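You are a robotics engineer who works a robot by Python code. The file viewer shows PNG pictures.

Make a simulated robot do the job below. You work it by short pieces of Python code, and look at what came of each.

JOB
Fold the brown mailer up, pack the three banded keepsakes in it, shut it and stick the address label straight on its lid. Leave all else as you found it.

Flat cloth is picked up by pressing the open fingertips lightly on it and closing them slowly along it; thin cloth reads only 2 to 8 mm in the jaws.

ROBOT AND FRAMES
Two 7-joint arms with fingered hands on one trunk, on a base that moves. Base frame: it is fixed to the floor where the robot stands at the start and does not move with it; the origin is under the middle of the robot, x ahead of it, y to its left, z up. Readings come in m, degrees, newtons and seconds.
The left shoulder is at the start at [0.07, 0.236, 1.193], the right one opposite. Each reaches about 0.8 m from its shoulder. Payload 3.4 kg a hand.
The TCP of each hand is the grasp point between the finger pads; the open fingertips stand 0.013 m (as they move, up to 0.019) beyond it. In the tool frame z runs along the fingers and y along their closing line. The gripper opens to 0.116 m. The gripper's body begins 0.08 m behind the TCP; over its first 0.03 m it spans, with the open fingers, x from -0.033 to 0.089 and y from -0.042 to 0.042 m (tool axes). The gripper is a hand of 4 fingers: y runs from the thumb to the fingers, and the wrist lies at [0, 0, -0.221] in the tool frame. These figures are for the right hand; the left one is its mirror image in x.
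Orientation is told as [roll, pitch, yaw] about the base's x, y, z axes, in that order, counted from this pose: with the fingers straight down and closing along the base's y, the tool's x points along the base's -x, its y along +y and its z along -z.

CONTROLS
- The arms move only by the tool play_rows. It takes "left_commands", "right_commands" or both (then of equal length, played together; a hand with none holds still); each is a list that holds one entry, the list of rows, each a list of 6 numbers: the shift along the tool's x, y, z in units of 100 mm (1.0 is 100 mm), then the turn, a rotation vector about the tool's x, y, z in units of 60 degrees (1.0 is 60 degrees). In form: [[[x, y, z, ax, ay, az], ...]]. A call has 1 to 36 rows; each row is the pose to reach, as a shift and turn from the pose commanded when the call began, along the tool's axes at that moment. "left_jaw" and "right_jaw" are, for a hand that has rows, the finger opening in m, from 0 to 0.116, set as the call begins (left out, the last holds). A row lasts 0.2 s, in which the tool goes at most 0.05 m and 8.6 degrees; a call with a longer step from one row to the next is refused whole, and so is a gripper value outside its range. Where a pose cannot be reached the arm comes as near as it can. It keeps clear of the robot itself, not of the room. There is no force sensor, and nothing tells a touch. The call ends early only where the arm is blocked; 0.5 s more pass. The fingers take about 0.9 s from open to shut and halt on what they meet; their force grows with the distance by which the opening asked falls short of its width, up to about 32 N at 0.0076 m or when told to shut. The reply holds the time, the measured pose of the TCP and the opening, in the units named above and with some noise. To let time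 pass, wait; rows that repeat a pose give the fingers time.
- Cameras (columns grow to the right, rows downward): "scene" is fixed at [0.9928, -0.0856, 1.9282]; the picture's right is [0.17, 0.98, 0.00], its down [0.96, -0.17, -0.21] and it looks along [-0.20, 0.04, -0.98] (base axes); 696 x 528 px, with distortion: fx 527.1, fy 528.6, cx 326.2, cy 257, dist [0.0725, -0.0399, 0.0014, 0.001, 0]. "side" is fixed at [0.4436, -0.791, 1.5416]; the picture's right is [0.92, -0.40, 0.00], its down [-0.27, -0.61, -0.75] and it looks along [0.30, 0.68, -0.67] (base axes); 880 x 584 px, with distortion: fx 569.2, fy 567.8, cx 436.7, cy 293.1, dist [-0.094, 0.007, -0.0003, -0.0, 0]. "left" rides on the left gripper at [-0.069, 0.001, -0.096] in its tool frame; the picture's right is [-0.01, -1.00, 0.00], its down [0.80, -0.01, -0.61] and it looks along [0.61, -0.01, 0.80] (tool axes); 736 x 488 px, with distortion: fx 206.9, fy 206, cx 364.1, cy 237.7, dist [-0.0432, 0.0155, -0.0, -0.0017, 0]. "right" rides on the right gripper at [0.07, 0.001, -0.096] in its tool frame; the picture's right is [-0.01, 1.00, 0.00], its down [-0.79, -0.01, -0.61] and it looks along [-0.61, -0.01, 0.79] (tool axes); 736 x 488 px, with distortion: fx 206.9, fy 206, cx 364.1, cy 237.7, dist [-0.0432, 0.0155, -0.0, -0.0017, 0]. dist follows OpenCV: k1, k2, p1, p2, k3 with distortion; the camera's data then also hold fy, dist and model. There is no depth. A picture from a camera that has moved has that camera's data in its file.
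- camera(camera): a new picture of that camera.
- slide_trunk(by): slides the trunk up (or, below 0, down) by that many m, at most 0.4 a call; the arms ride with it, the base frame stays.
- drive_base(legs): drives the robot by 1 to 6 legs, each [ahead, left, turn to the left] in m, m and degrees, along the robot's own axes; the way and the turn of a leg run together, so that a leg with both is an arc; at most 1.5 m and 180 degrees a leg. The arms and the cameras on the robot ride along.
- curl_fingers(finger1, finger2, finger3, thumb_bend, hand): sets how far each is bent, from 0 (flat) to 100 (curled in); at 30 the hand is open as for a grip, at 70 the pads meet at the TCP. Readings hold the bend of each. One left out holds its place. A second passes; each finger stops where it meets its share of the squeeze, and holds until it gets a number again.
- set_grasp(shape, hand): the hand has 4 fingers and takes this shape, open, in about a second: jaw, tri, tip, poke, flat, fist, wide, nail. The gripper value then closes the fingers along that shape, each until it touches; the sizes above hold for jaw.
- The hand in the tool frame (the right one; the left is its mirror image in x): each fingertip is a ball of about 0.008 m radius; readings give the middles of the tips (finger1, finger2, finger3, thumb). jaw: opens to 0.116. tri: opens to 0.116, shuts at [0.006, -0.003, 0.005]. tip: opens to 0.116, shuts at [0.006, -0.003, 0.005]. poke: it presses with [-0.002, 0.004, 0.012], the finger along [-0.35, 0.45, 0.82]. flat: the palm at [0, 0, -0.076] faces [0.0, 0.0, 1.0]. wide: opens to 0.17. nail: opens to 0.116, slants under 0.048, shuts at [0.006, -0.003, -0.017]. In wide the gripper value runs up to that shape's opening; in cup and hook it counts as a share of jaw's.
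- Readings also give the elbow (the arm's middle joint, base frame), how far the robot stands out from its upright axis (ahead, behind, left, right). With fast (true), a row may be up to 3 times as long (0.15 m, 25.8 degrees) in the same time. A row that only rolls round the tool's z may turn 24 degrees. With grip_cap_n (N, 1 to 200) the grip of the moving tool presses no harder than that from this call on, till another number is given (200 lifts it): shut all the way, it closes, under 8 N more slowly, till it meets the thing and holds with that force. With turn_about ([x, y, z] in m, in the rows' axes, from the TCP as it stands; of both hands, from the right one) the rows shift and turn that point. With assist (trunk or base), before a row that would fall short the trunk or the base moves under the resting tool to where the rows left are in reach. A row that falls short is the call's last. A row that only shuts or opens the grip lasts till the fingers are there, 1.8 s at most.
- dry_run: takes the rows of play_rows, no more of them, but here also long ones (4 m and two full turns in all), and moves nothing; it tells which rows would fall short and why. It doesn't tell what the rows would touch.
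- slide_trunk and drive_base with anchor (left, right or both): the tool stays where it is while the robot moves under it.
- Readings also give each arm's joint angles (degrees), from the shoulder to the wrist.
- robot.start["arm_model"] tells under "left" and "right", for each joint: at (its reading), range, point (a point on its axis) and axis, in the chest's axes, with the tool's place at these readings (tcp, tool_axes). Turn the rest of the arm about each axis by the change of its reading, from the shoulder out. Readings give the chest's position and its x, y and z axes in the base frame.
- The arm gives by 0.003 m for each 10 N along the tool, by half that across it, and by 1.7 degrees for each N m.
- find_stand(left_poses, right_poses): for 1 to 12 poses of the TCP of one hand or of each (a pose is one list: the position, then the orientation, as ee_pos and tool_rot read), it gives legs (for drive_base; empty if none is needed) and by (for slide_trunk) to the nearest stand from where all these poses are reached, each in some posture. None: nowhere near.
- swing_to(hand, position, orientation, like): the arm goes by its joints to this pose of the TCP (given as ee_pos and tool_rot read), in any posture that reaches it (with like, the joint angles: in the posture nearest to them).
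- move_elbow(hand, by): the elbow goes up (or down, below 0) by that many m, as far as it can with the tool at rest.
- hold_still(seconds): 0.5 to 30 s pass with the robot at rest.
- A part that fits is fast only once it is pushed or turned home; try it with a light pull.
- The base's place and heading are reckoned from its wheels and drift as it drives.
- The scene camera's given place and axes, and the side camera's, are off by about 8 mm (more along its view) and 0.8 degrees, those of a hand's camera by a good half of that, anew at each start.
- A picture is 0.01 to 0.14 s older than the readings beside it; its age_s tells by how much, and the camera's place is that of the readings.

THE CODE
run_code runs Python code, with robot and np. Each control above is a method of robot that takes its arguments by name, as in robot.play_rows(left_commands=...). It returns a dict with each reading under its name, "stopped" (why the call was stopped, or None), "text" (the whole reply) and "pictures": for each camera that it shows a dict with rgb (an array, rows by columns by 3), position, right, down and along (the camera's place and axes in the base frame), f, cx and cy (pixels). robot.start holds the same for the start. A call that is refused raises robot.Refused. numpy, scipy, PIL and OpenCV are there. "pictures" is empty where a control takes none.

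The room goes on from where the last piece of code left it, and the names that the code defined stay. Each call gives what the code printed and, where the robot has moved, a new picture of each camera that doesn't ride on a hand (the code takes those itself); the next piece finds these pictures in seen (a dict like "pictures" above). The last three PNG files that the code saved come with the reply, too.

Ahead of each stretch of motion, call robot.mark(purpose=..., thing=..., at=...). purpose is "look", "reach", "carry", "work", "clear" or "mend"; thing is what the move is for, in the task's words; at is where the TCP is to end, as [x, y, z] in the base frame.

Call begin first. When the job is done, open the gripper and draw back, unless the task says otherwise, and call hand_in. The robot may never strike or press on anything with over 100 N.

Request:
begin()

```text
The code runs in /workdir/runs/start0.
t: 0.0
left_ee_pos: [0.4848, 0.1531, 1.1109]
left_tool_rot: [0.0, 0.1, 0.0]
left_opening: 0.1161
left_shape: jaw
left_bend: [30.0, 30.0, 30.0, 30.0]
left_fingertips: [[-0.0188, 0.0659, 0.0048], [0.0184, 0.0663, 0.0055], [0.0194, -0.0662, 0.0046], [-0.019, -0.0656, 0.0052]]
left_joint angles: [89.6, 34.6, -64.5, 92.1, -89.4, 115.2, -32.4]
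left_elbow: [0.311, 0.3684, 1.2033]
right_ee_pos: [0.4653, -0.1853, 1.0753]
right_tool_rot: [0.0, 0.1, 0.0]
right_opening: 0.1159
right_shape: jaw
right_bend: [30.0, 30.0, 30.0, 30.0]
right_fingertips: [[0.0196, 0.0655, 0.0047], [-0.019, 0.0663, 0.0055], [-0.0194, -0.0657, 0.0046], [0.0187, -0.0663, 0.0051]]
right_joint angles: [79.8, 42.1, -58.8, 102.2, -92.8, 115.2, 147.4]
right_elbow: [0.2905, -0.4023, 1.1719]
trunk travel left (down, up): [-0.7, 0.24]
robot x, y, heading: [0.0002, 0.0018, -0.1]
stands out: [0.58, 0.263, 0.445, 0.477]
chest position: [0.0034, -0.0008, 1.1944]
chest axes: [[1.0, 0.0, -0.0031], [0.0, 1.0, 0.0001], [0.0031, -0.0001, 1.0]]
at 0 s; pictures: scene, side
```

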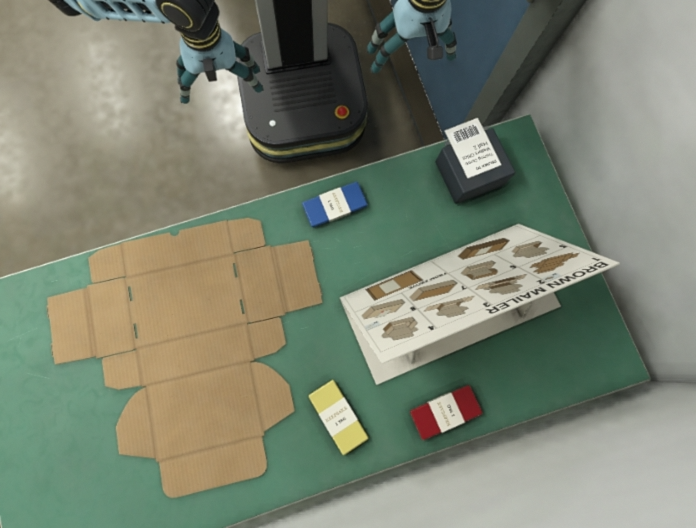

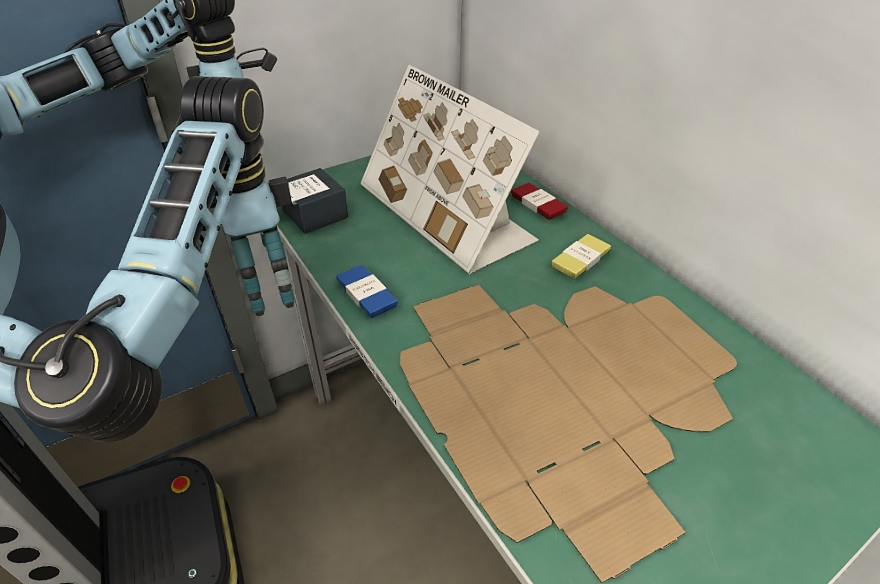

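```python
import numpy as np, cv2, json
from PIL import Image
S=robot.start
print(S.keys())
print(S['text'])
print(json.dumps(S['arm_model'],default=lambda o:np.array(o).tolist()))
for k,p in S['pictures'].items():
    print(k,{a:(b if a!='rgb' else b.shape) for a,b in p.items()})
def crop(p,box,sc,name):
    im=Image.fromarray(p['rgb'] if isinstance(p,dict) else p).crop(box)
    im=im.resize((int(im.width*sc),int(im.height*sc)),Image.LANCZOS); im.save(name)
crop(S['pictures']['side'],(350,55,560,285),5,'a.png')
im=Image.fromarray(S['pictures']['scene']['rgb']).crop((330,210,630,390)).rotate(180).resize((1500,900),Image.LANCZOS); im.save('b.png')
crop(S['pictures']['scene'],(30,200,350,510),4,'c.png')
```

```text
dict_keys(['stopped', 'text', 't', 'left_ee_pos', 'left_tool_rot', 'left_opening', 'left_shape', 'left_bend', 'left_fingertips', 'left_joint angles', 'left_elbow', 'right_ee_pos', 'right_tool_rot', 'right_opening', 'right_shape', 'right_bend', 'right_fingertips', 'right_joint angles', 'right_elbow', 'trunk travel left (down, up)', 'robot x, y, heading', 'stands out', 'chest position', 'chest axes', 'pictures', 'arm_model'])
t: 0.0
left_ee_pos: [0.4848, 0.1531, 1.1109]
left_tool_rot: [0.0, 0.1, 0.0]
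left_opening: 0.1161
left_shape: jaw
left_bend: [30.0, 30.0, 30.0, 30.0]
left_fingertips: [[-0.0188, 0.0659, 0.0048], [0.0184, 0.0663, 0.0055], [0.0194, -0.0662, 0.0046], [-0.019, -0.0656, 0.0052]]
left_joint angles: [89.6, 34.6, -64.5, 92.1, -89.4, 115.2, -32.4]
left_elbow: [0.311, 0.3684, 1.2033]
right_ee_pos: [0.4653, -0.1853, 1.0753]
right_tool_rot: [0.0, 0.1, 0.0]
right_opening: 0.1159
right_shape: jaw
right_bend: [30.0, 30.0, 30.0, 30.0]
right_fingertips: [[0.0196, 0.0655, 0.0047], [-0.019, 0.0663, 0.0055], [-0.0194, -0.0657, 0.0046], [0.0187, -0.0663, 0.0051]]
right_joint angles: [79.8, 42.1, -58.8, 102.2, -92.8, 115.2, 147.4]
right_elbow: [0.2905, -0.4023, 1.1719]
trunk travel left (down, up): [-0.7, 0.24]
robot x, y, heading: [0.0002, 0.0018, -0.1]
stands out: [0.58, 0.263, 0.445, 0.477]
chest position: [0.0034, -0.0008, 1.1944]
chest axes: [[1.0, 0.0, -0.0031], [0.0, 1.0, 0.0001], [0.0031, -0.0001, 1.0]]
{"left": {"at": [89.63, 34.58, -64.47, 92.15, -89.44, 115.25, -32.4], "range": [[-66.0, 170.0], [-23.0, 147.0], [-147.0, 147.0], [2.0, 144.0], [-164.0, 164.0], [-115.0, 115.0], [-172.0, 172.0]], "point": [[0.0663, 0.1694, 0.0003], [0.0663, 0.2363, 0.0003], [0.1338, 0.2828, 0.0], [0.3062, 0.3702, 0.0118], [0.3772, 0.3115, 0.0539], [0.4767, 0.1539, 0.1424], [0.477, 0.1539, 0.0874]], "axis": [[0.0, -1.0, 0.0001], [0.0034, 0.0001, 1.0], [-0.8233, -0.5676, 0.0029], [0.2416, -0.355, -0.9031], [-0.4824, 0.7636, -0.4292], [0.8443, 0.5358, 0.0044], [-0.0052, 0.0001, 1.0]], "slides": [false, false, false, false, false, false, false], "tcp": [0.4779, 0.1539, -0.079], "tool_axes": [[-1.0, 0.0, -0.0052], [0.0, 1.0, -0.0001], [0.0052, -0.0001, -1.0]]}, "right": {"at": [79.85, 42.07, -58.79, 102.16, -92.77, 115.24, 147.37], "range": [[-66.0, 170.0], [-23.0, 147.0], [-147.0, 147.0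], [2.0, 144.0], [-164.0, 164.0], [-115.0, 115.0], [-172.0, 172.0]], "point": [[0.0663, -0.169, 0.0003], [0.0663, -0.2359, 0.0003], [0.1263, -0.2909, -0.0102], [0.285, -0.401, -0.023], [0.3566, -0.3419, 0.0175], [0.4567, -0.1847, 0.106], [0.457, -0.1847, 0.051]], "axis": [[0.0, -1.0, 0.0001], [-0.1732, -0.0001, -0.9849], [0.7311, -0.67, -0.1285], [-0.1938, -0.3846, 0.9025], [0.4854, 0.7619, 0.4289], [-0.8422, 0.5391, -0.0046], [0.0053, -0.0002, -1.0]], "slides": [false, false, false, false, false, false, false], "tcp": [0.4579, -0.1847, -0.1154], "tool_axes": [[-1.0, 0.0, -0.0053], [0.0, 1.0, -0.0002], [0.0053, -0.0002, -1.0]]}}
scene {'position': array([ 0.9928, -0.0856,  1.9282]), 'right': array([0.1733, 0.9849, 0.    ]), 'down': array([ 0.9635, -0.1695, -0.2072]), 'along': array([-0.2041,  0.0359, -0.9783]), 'f': 527.1, 'cx': 326.2, 'cy': 257.0, 'fy': 528.6, 'dist': array([ 0.0725, -0.0399,  0.0014,  0.001 ,  0.    ]), 'model': 'radial', 'age_s': 0.113, 'rgb': (528, 696, 3)}
right {'position': array([ 0.3951, -0.1857,  1.1721]), 'right': array([ 8.9e-03,  1.0e+00, -4.0e-04]), 'down': array([ 0.7961, -0.0069,  0.6051]), 'along': array([ 0.6051, -0.0056, -0.796 ]), 'f': 206.9, 'cx': 364.1, 'cy': 237.7, 'fy': 206.0, 'dist': array([-0.0432,  0.0155, -0.    , -0.0017,  0.    ]), 'model': 'radial', 'age_s': 0.016, 'rgb': (488, 736, 3)}
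left {'position': array([0.5546, 0.1559, 1.2066]), 'right': array([ 0.0088, -1.    , -0.0023]), 'down': array([-0.7941, -0.0084,  0.6077]), 'along': array([-0.6077, -0.0035, -0.7942]), 'f': 206.9, 'cx': 364.1, 'cy': 237.7, 'fy': 206.0, 'dist': array([-0.0432,  0.0155, -0.    , -0.0017,  0.    ]), 'model': 'radial', 'age_s': 0.017, 'rgb': (488, 736, 3)}
side {'position': array([ 0.4436, -0.791 ,  1.5416]), 'right': array([ 0.9158, -0.4015,  0.    ]), 'down': array([-0.2671, -0.6092, -0.7467]), 'along': array([ 0.2998,  0.6838, -0.6652]), 'f': 569.2, 'cx': 436.7, 'cy': 293.1, 'fy': 567.8, 'dist': array([-0.094 ,  0.007 , -0.0003, -0.    ,  0.    ]), 'model': 'radial', 'age_s': 0.089, 'rgb': (584, 880, 3)}
at 0 s; pictures: a.png, b.png, c.png
```

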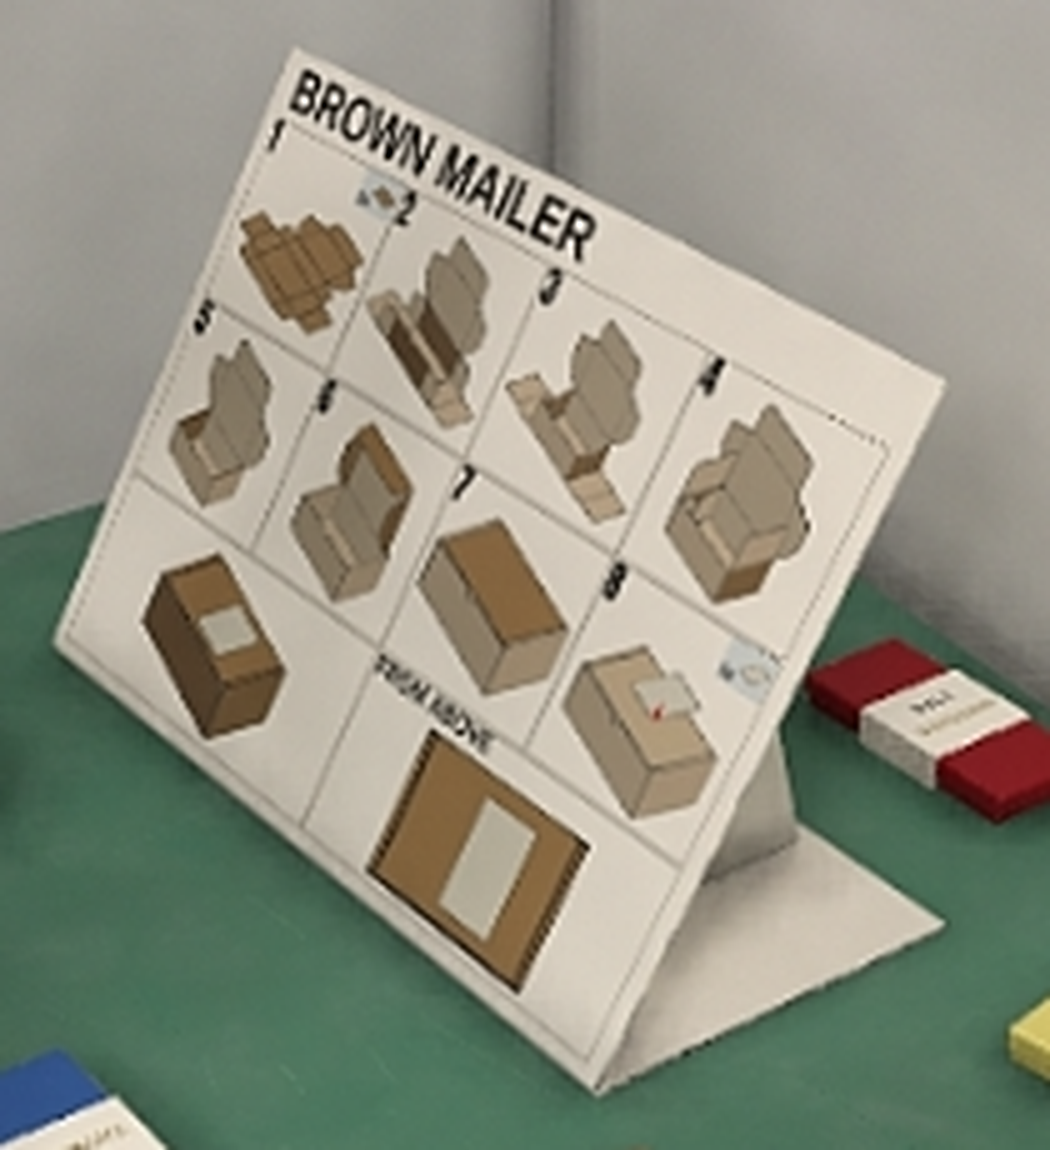

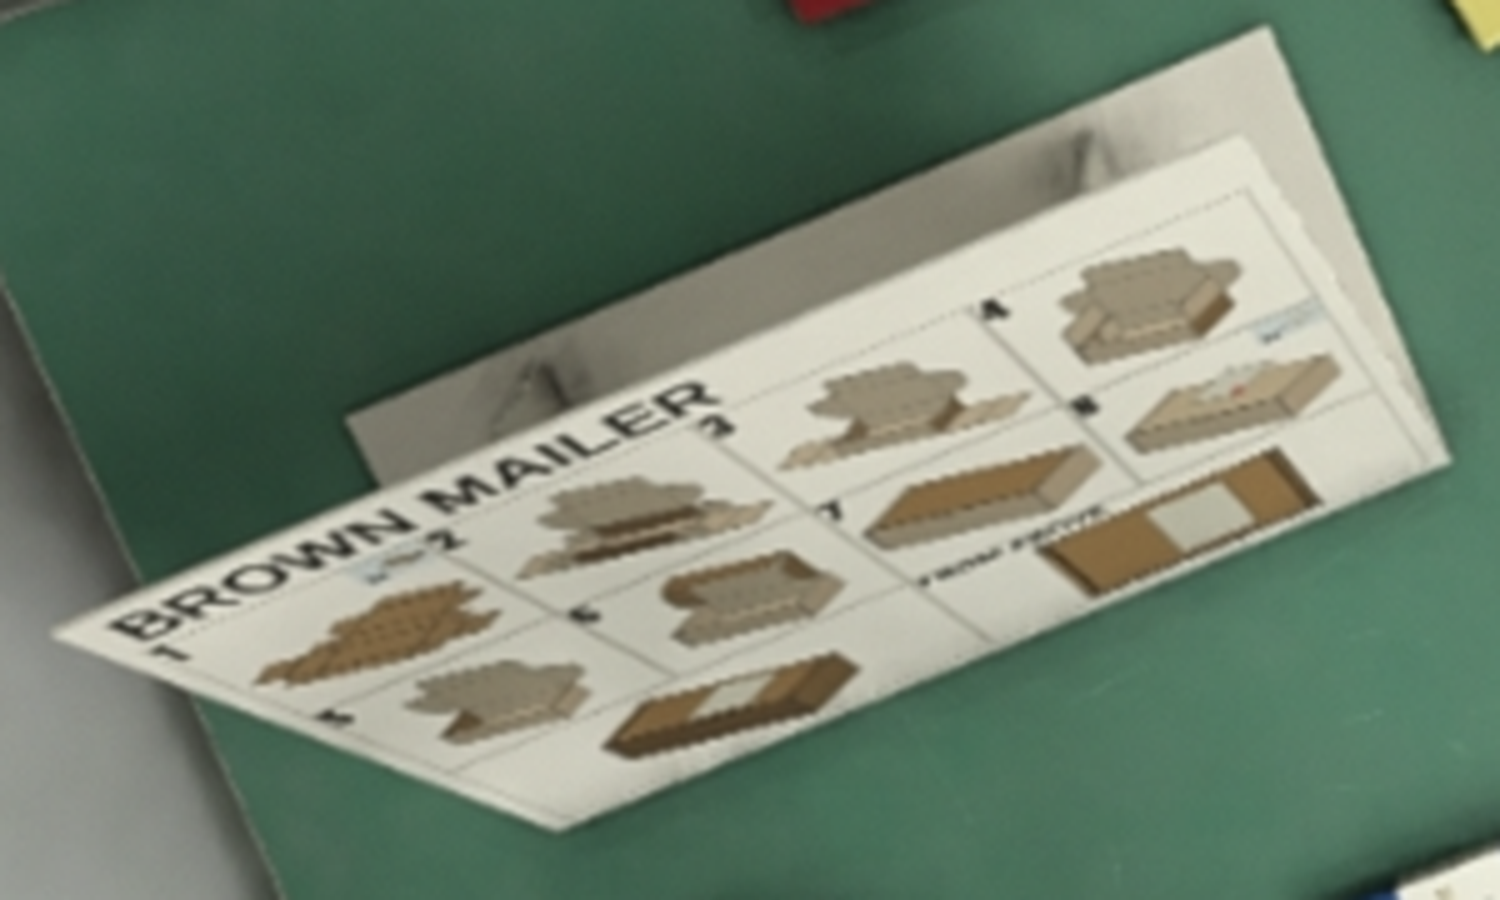

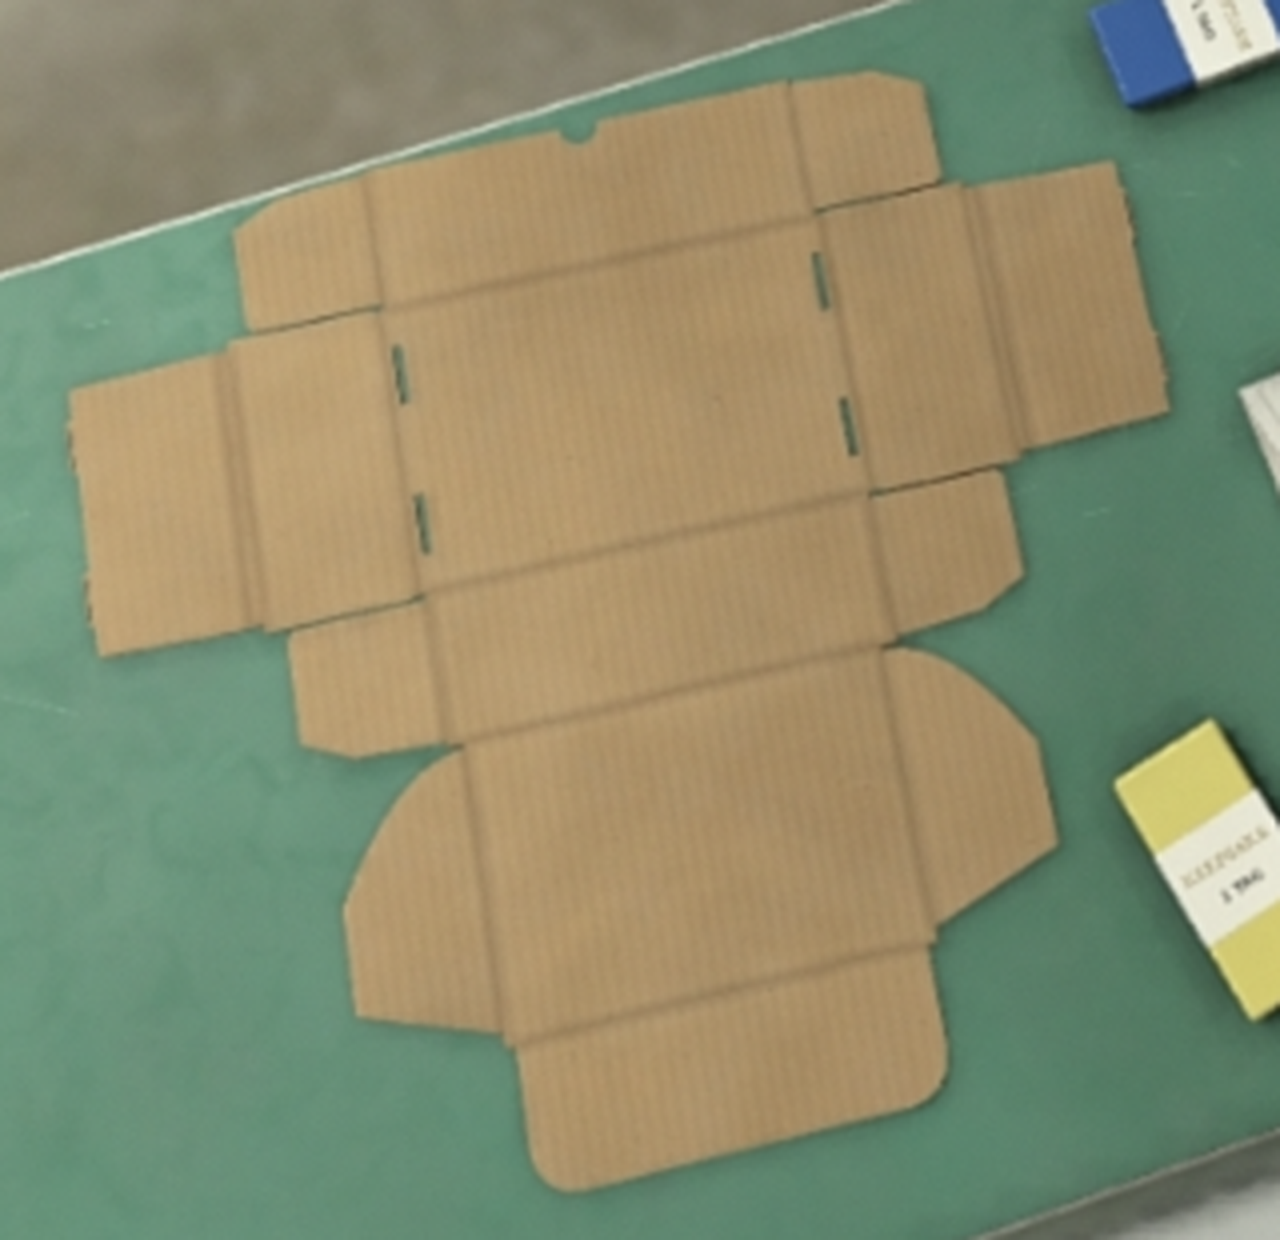

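```python
def cam(n):
    r=robot.camera(camera=n); return r['pictures'][n]
def avg(n,k=6):
    ps=[cam(n) for i in range(k)]
    p=dict(ps[-1]); p['rgb']=np.clip(np.mean([q['rgb'].astype(float) for q in ps],0)+.5,0,255).astype(np.uint8); return p
P0={n:avg(n,8) for n in ['scene','side','left','right']}
crop(P0['left'],(0,0,736,488),2,'a.png'); crop(P0['right'],(0,0,736,488),2,'b.png')
src=np.float32([[408.5,64.5],[539,131],[469.5,274],[361,183.5]])
H=cv2.getPerspectiveTransform(src,np.float32([[0,0],[1400,0],[1400,1200],[0,1200]]))
Image.fromarray(cv2.warpPerspective(P0['side']['rgb'],H,(1400,1200),flags=cv2.INTER_CUBIC)).save('c.png')
print(robot.camera(camera='side')['t'])
```

```text
Traceback (most recent call last):
  File "code2", line 12, in <module>
    print(robot.camera(camera='side')['t'])
          ~~~~~~~~~~~~~~~~~~~~~~~~~~~^^^^^
KeyError: 't'
at 0 s; pictures: a.png, b.png, c.png
```

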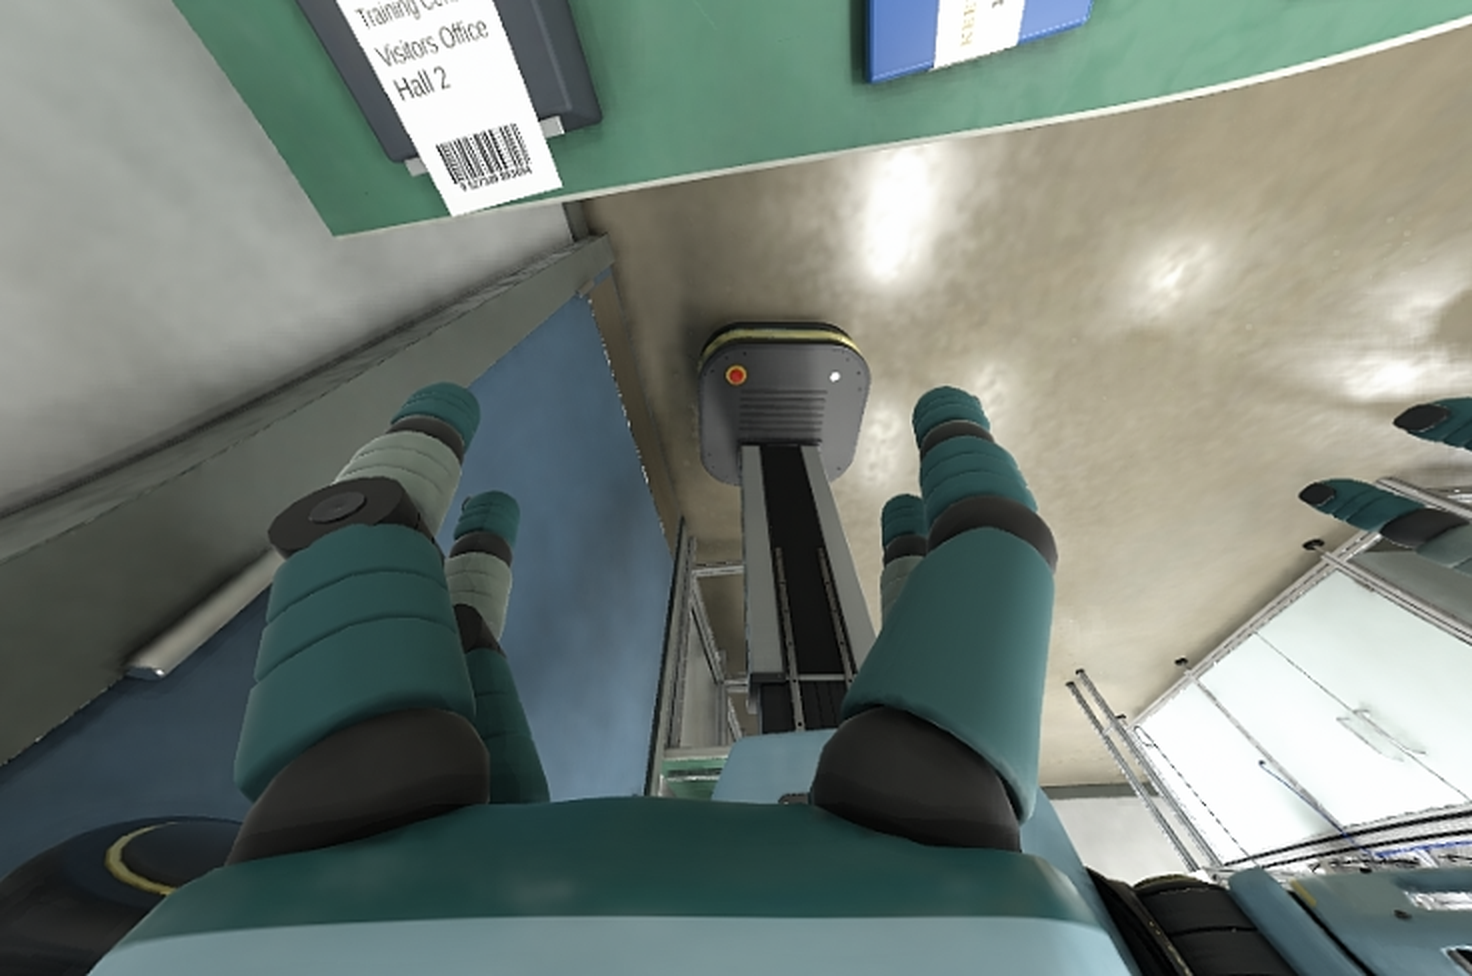

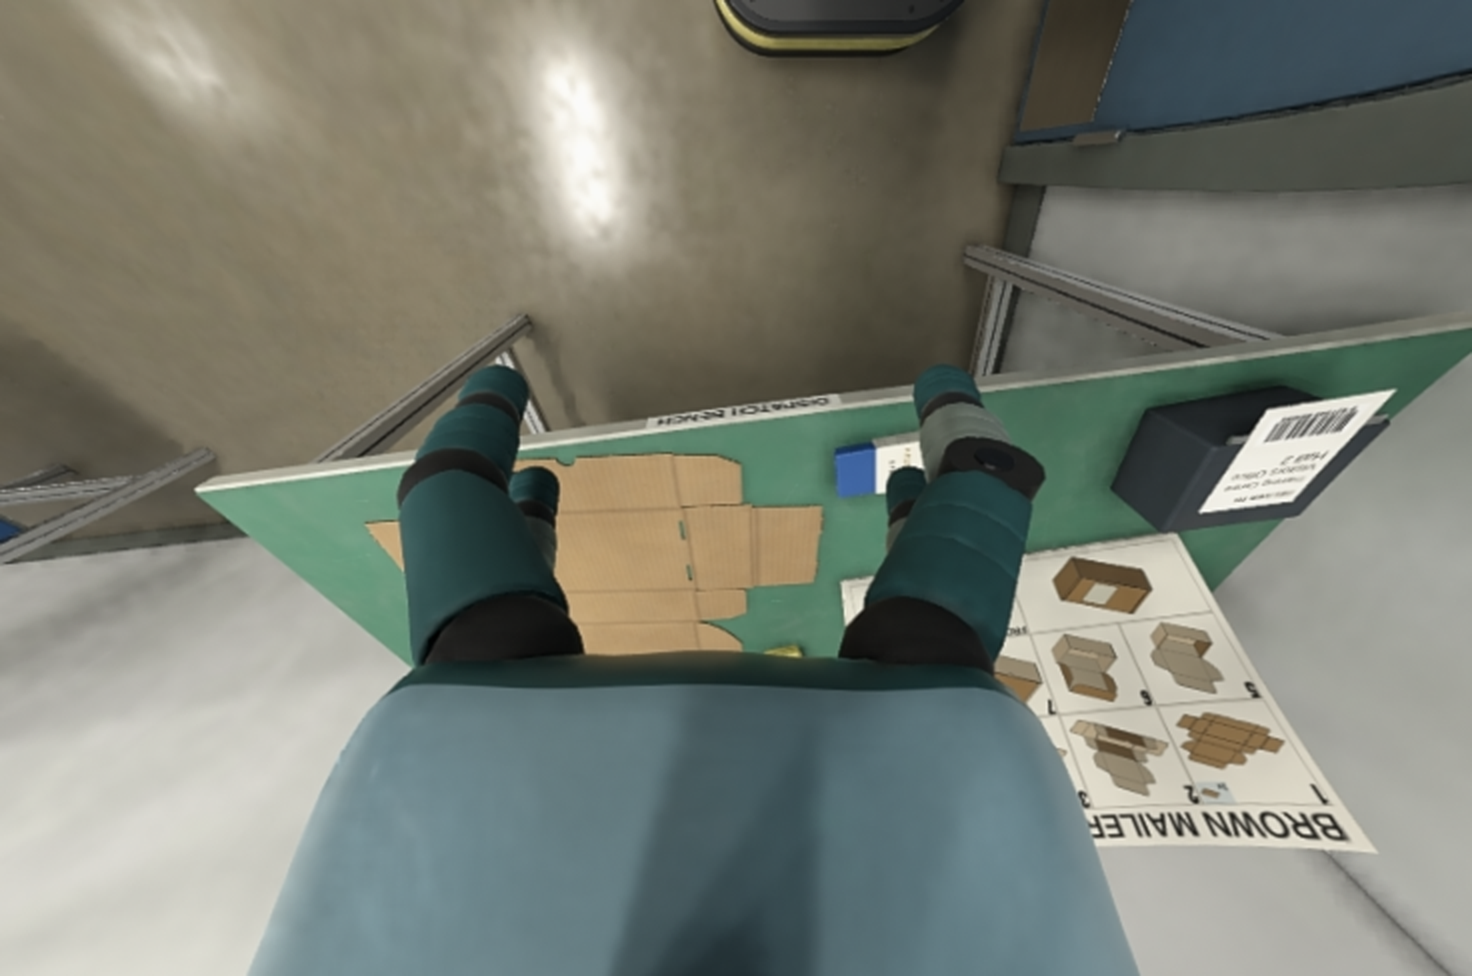

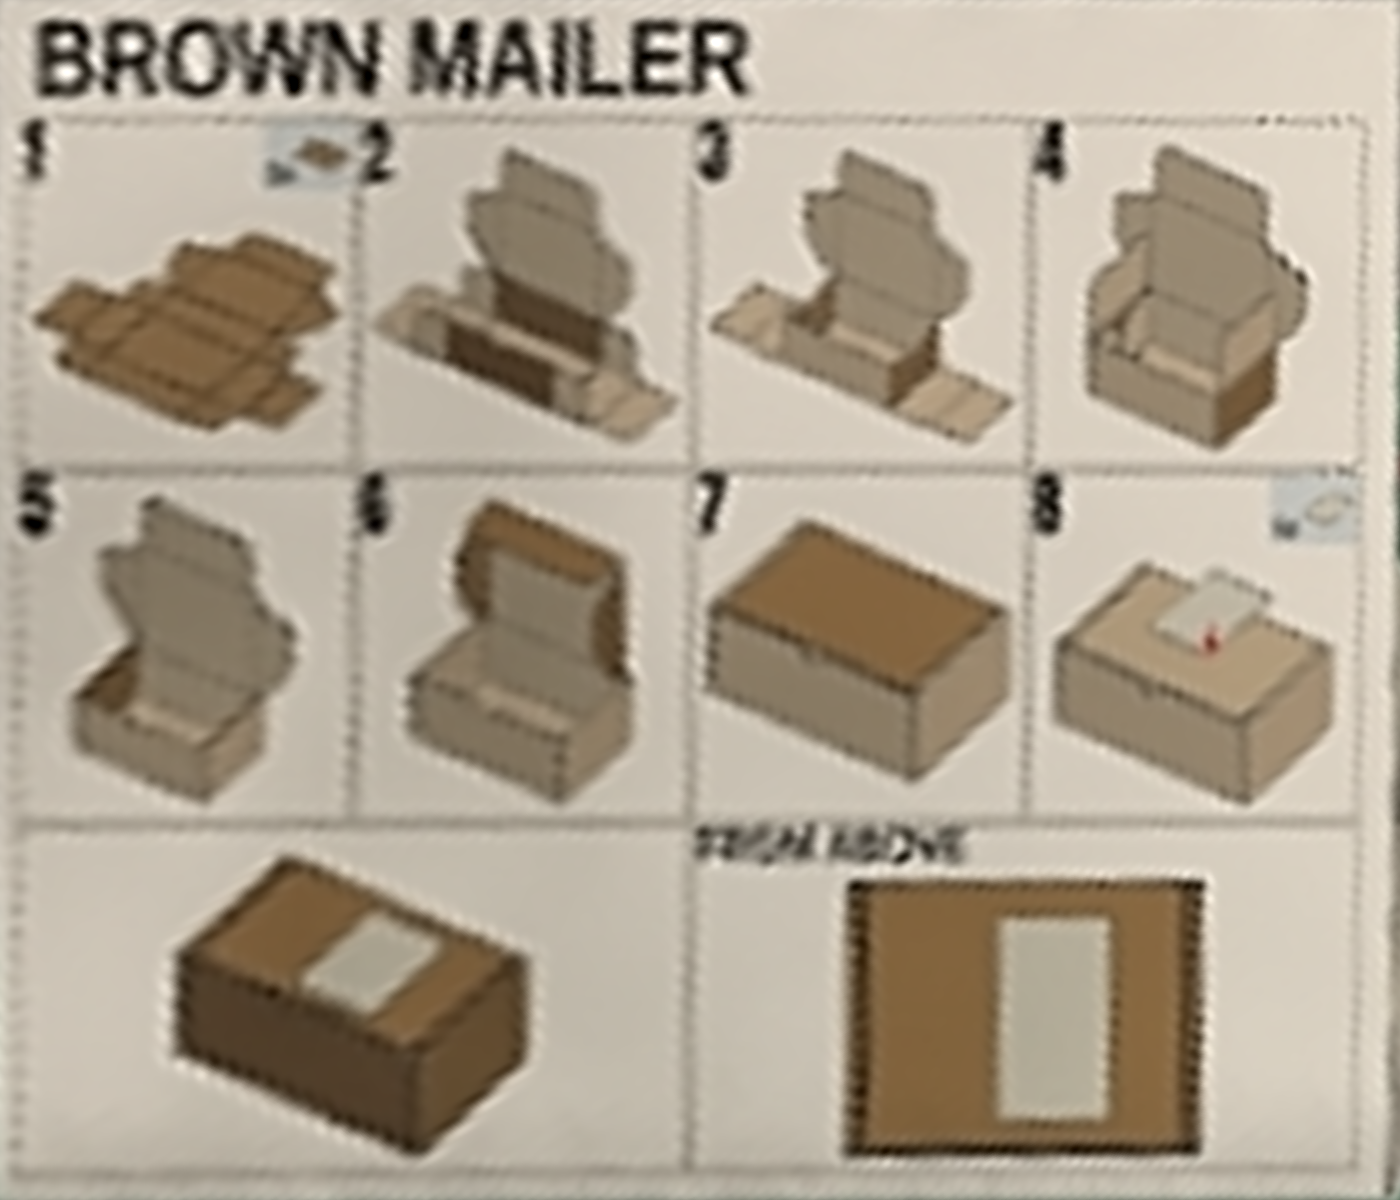

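```python
from scipy.spatial.transform import Rotation as Rot
from scipy.optimize import least_squares
def Kd(p): return np.array([[p['f'],0,p['cx']],[0,p['fy'],p['cy']],[0,0,1.]]),np.array(p['dist'],float)
def Rc(p): return np.array([p['right'],p['down'],p['along']],float)
def proj(p,X):
    X=np.atleast_2d(np.array(X,float)); c=(X-p['position'])@Rc(p).T
    x=c[:,0]/c[:,2]; y=c[:,1]/c[:,2]; k1,k2,p1,p2,k3=p['dist']; r2=x*x+y*y
    d=1+k1*r2+k2*r2*r2+k3*r2**3
    xd=x*d+2*p1*x*y+p2*(r2+2*x*x); yd=y*d+p1*(r2+2*y*y)+2*p2*x*y
    return np.c_[xd*p['f']+p['cx'],yd*p['fy']+p['cy']]
def ray(p,uv):
    K,D=Kd(p); uv=np.atleast_2d(np.array(uv,float))
    n=cv2.undistortPointsIter(uv.reshape(-1,1,2),K,D,None,None,(3,100,1e-10)).reshape(-1,2)
    d=np.c_[n,np.ones(len(n))]@Rc(p); return d/np.linalg.norm(d,axis=1,keepdims=True)
def onz(p,uv,z):
    d=ray(p,uv); t=(z-p['position'][2])/d[:,2]; return np.array(p['position'])+d*t[:,None]
def tri(obs):
    A=np.zeros((3,3)); b=np.zeros(3)
    for p,uv in obs:
        d=ray(p,uv)[0]; M=np.eye(3)-np.outer(d,d); A+=M; b+=M@p['position']
    X=np.linalg.solve(A,b); return X,[float(np.linalg.norm(proj(p,X)[0]-uv).round(2)) for p,uv in obs]
np.set_printoptions(precision=4,suppress=True,linewidth=150)
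pairs={'Lfront':((308.5,240.5),(414,306)),'Lback':((322,302.5),(479,285)),'Rfront':((47,297),(602,582)),'Rback':((54.5,364),(685,533)),'slotRf':((130,293.5),(546.5,468)),'slotRb':((135.5,331),(591,446.5)),'slotLf':((235,270),(471,362)),'slotLb':((242,306.5),(512,346))}
for k,(a,b) in pairs.items(): print(k,tri([(P0['scene'],a),(P0['side'],b)]))
print(tri([(P0['scene'],(308.5,240.5)),(P0['right'],(411,253))]),tri([(P0['side'],(414,306)),(P0['right'],(411,253))]))
```

```text
Lfront (array([ 0.7168, -0.0742,  0.8256]), [2.0, 2.34])
Lback (array([ 0.8536, -0.0684,  0.8251]), [1.98, 2.14])
Rfront (array([ 0.7418, -0.6287,  0.8221]), [1.94, 3.1])
Rback (array([ 0.8809, -0.6227,  0.8202]), [2.14, 3.03])
slotRf (array([ 0.7639, -0.4609,  0.8219]), [2.18, 3.12])
slotRb (array([ 0.8435, -0.4571,  0.8212]), [2.31, 3.11])
slotLf (array([ 0.753 , -0.2385,  0.8245]), [2.09, 2.63])
slotLb (array([ 0.8329, -0.2346,  0.8255]), [1.96, 2.36])
(array([ 0.7168, -0.0775,  0.8093]), [0.58, 0.58]) (array([ 0.7073, -0.0806,  0.8285]), [3.34, 2.76])
at 0 s; pictures: none, as the robot has not moved
```

```python
from PIL import ImageDraw
def ortho(p,z,x0,x1,y0,y1,res=0.0005,F=None,grid=0.05,name=None):
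    # picture: up = +x, left = +y (as the robot sees it). F=(origin,yaw) optional local frame
    xs=np.arange(x1,x0,-res); ys=np.arange(y1,y0,-res)
    Y,X=np.meshgrid(ys,xs); Pw=np.c_[X.ravel(),Y.ravel(),np.full(X.size,z)]
    if F is not None: Pw=Pw@F[1].T+F[0]
    uv=proj(p,Pw).astype(np.float32).reshape(X.shape+(2,))
    im=cv2.remap(p['rgb'],uv[...,0],uv[...,1],cv2.INTER_CUBIC)
    I=Image.fromarray(im)
    if grid:
        d=ImageDraw.Draw(I)
        for gx in np.arange(np.ceil(x0/grid)*grid,x1,grid):
            for gy in np.arange(np.ceil(y0/grid)*grid,y1,grid):
                u,v=(y1-gy)/res,(x1-gx)/res; d.line([u-3,v,u+3,v],fill=(255,0,0)); d.line([u,v-3,u,v+3],fill=(255,0,0))
            d.text((2,(x1-gx)/res-5),'%.3f'%gx,fill=(255,255,0))
        for gy in np.arange(np.ceil(y0/grid)*grid,y1,grid): d.text(((y1-gy)/res-15,2),'%.3f'%gy,fill=(255,255,0))
    if name: I.save(name)
    return I
ortho(P0['scene'],0.82,0.55,1.3,-0.95,0.7,res=0.001,name='a.png')
ortho(P0['scene'],0.82,0.62,1.2,-0.68,-0.02,res=0.0005,name='b.png')
ortho(P0['side'],0.82,0.62,1.2,-0.68,-0.02,res=0.0005,name='c.png')
```

```text
at 0 s; pictures: a.png, b.png, c.png
```

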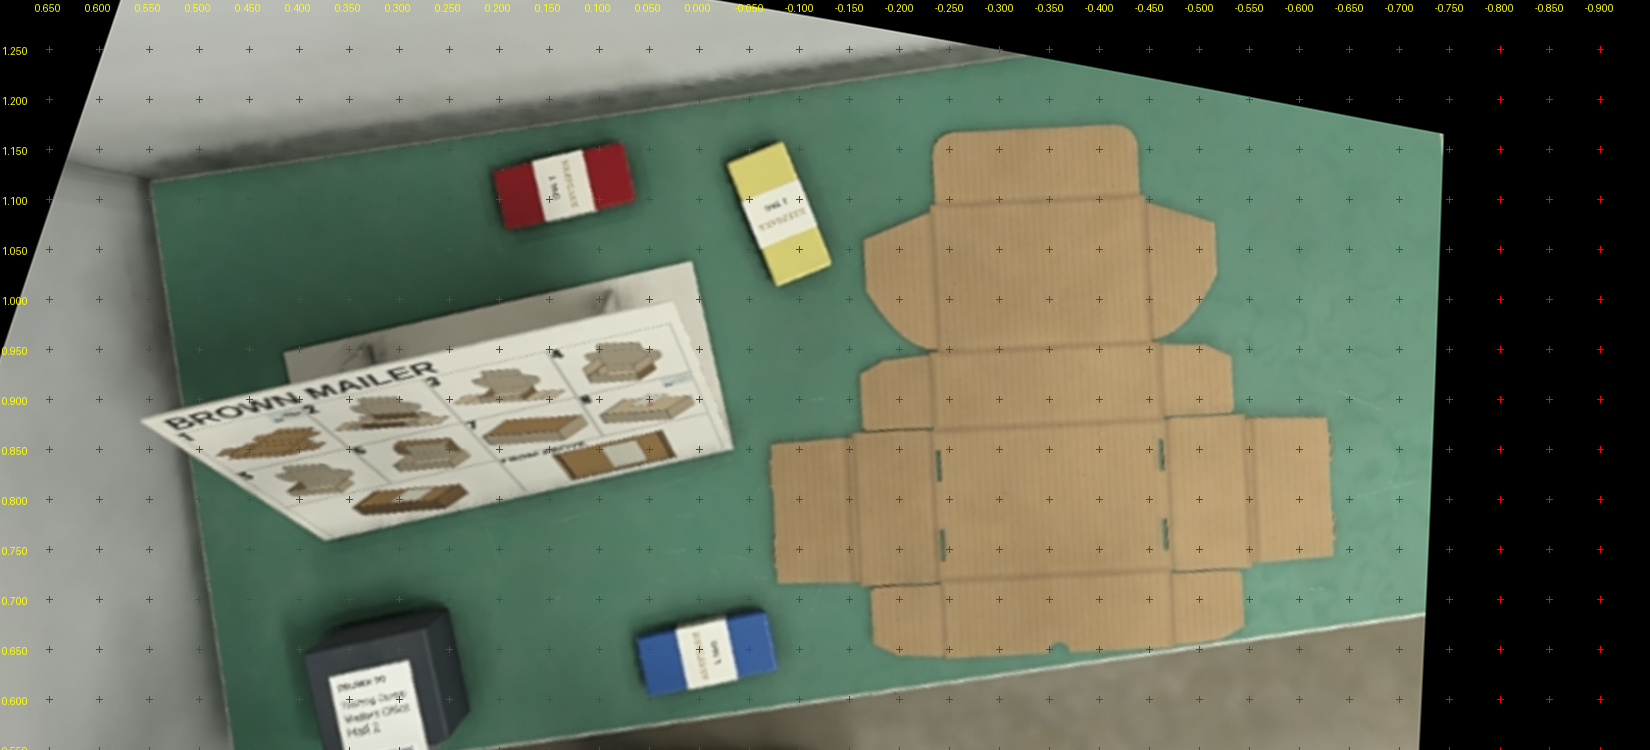

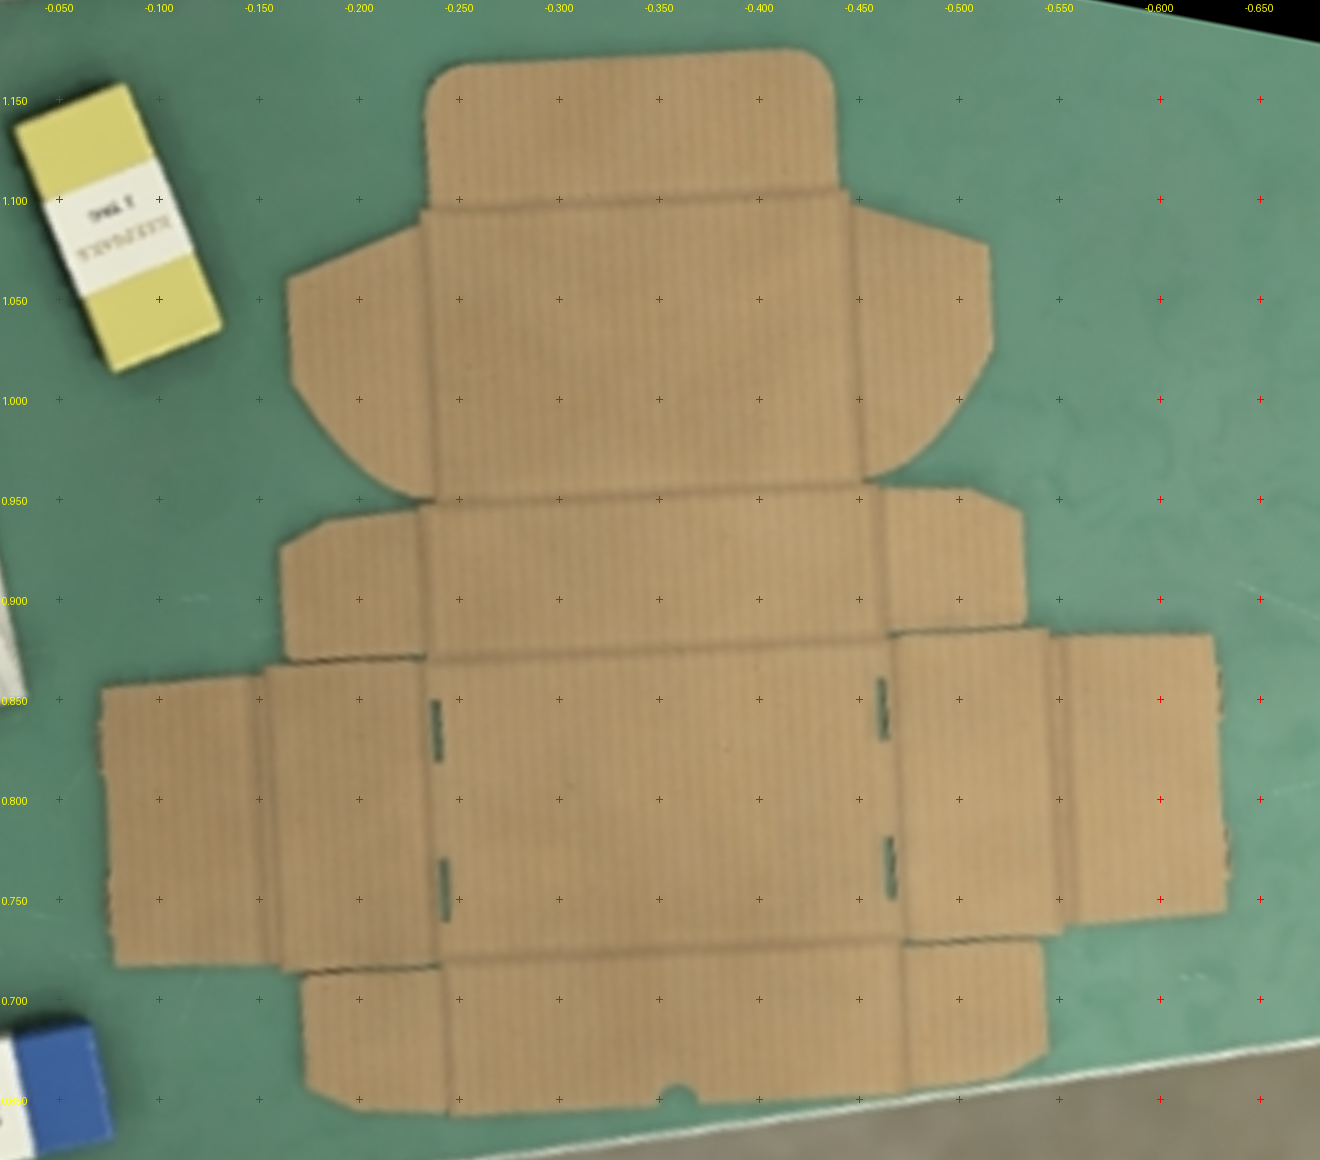

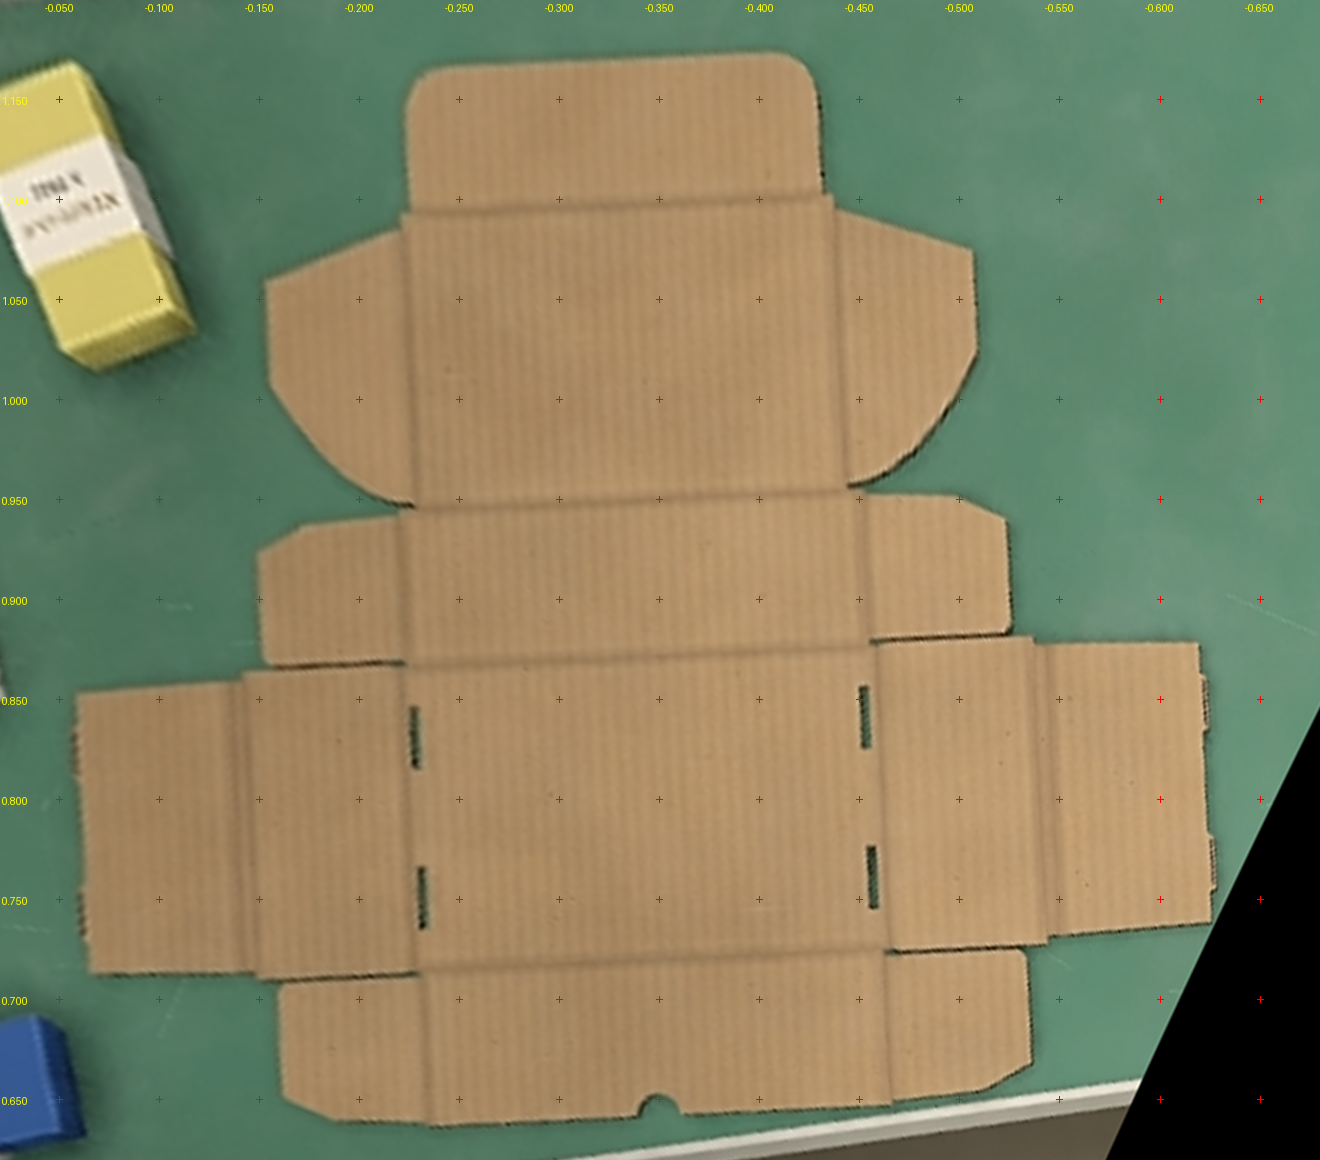

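```python
sc,sd,rc,lc=P0['scene'],P0['side'],P0['right'],P0['left']
print('card TL',tri([(sc,(619,263)),(sd,(408.5,64.5))]))
print('card TR',tri([(sc,(381,363)),(sd,(539,131))]))
print('card BR',tri([(sc,(340,297)),(sd,(469.5,274))]))
print('card BL',tri([(sc,(518,224)),(sd,(361,183.5))]))
def sheet(items,name,cols=2):
    ims=[]
    for p,box,s in items:
        im=Image.fromarray(p['rgb']).crop(box); im=im.resize((int(im.width*s),int(im.height*s)),Image.BICUBIC)
        d=ImageDraw.Draw(im); st=10 if s>=4 else (20 if s>=2.5 else 50)
        for u in range((box[0]//st+1)*st,box[2],st): d.line([(u-box[0]+.5)*s,0,(u-box[0]+.5)*s,6],fill=(255,0,0)); d.text(((u-box[0]+.5)*s-8,7),str(u),fill=(255,255,0))
        for v in range((box[1]//st+1)*st,box[3],st): d.line([0,(v-box[1]+.5)*s,6,(v-box[1]+.5)*s],fill=(255,0,0)); d.text((8,(v-box[1]+.5)*s-5),str(v),fill=(255,255,0))
        ims.append(im)
    w=max(i.width for i in ims); h=max(i.height for i in ims); rows=(len(ims)+cols-1)//cols
    O=Image.new('RGB',(w*min(cols,len(ims)),h*rows))
    for k,i in enumerate(ims): O.paste(i,((k%cols)*w,(k//cols)*h))
    O.save(name)
sheet([(lc,(636,180,736,290),7),(sd,(215,215,315,325),7)],'a.png')
sheet([(sd,(325,255,410,325),8),(sc,(293,170,378,240),8),(sd,(270,160,355,240),8),(sc,(432,112,520,208),7)],'b.png')
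```

```text
card TL (array([0.9039, 0.4066, 1.0872]), [2.74, 1.94])
card TR (array([0.9952, 0.0021, 1.0869]), [2.13, 1.83])
card BR (array([ 0.8502, -0.0301,  0.825 ]), [1.14, 1.21])
card BL (array([0.7597, 0.3732, 0.8308]), [2.19, 1.93])
at 0 s; pictures: a.png, b.png
```

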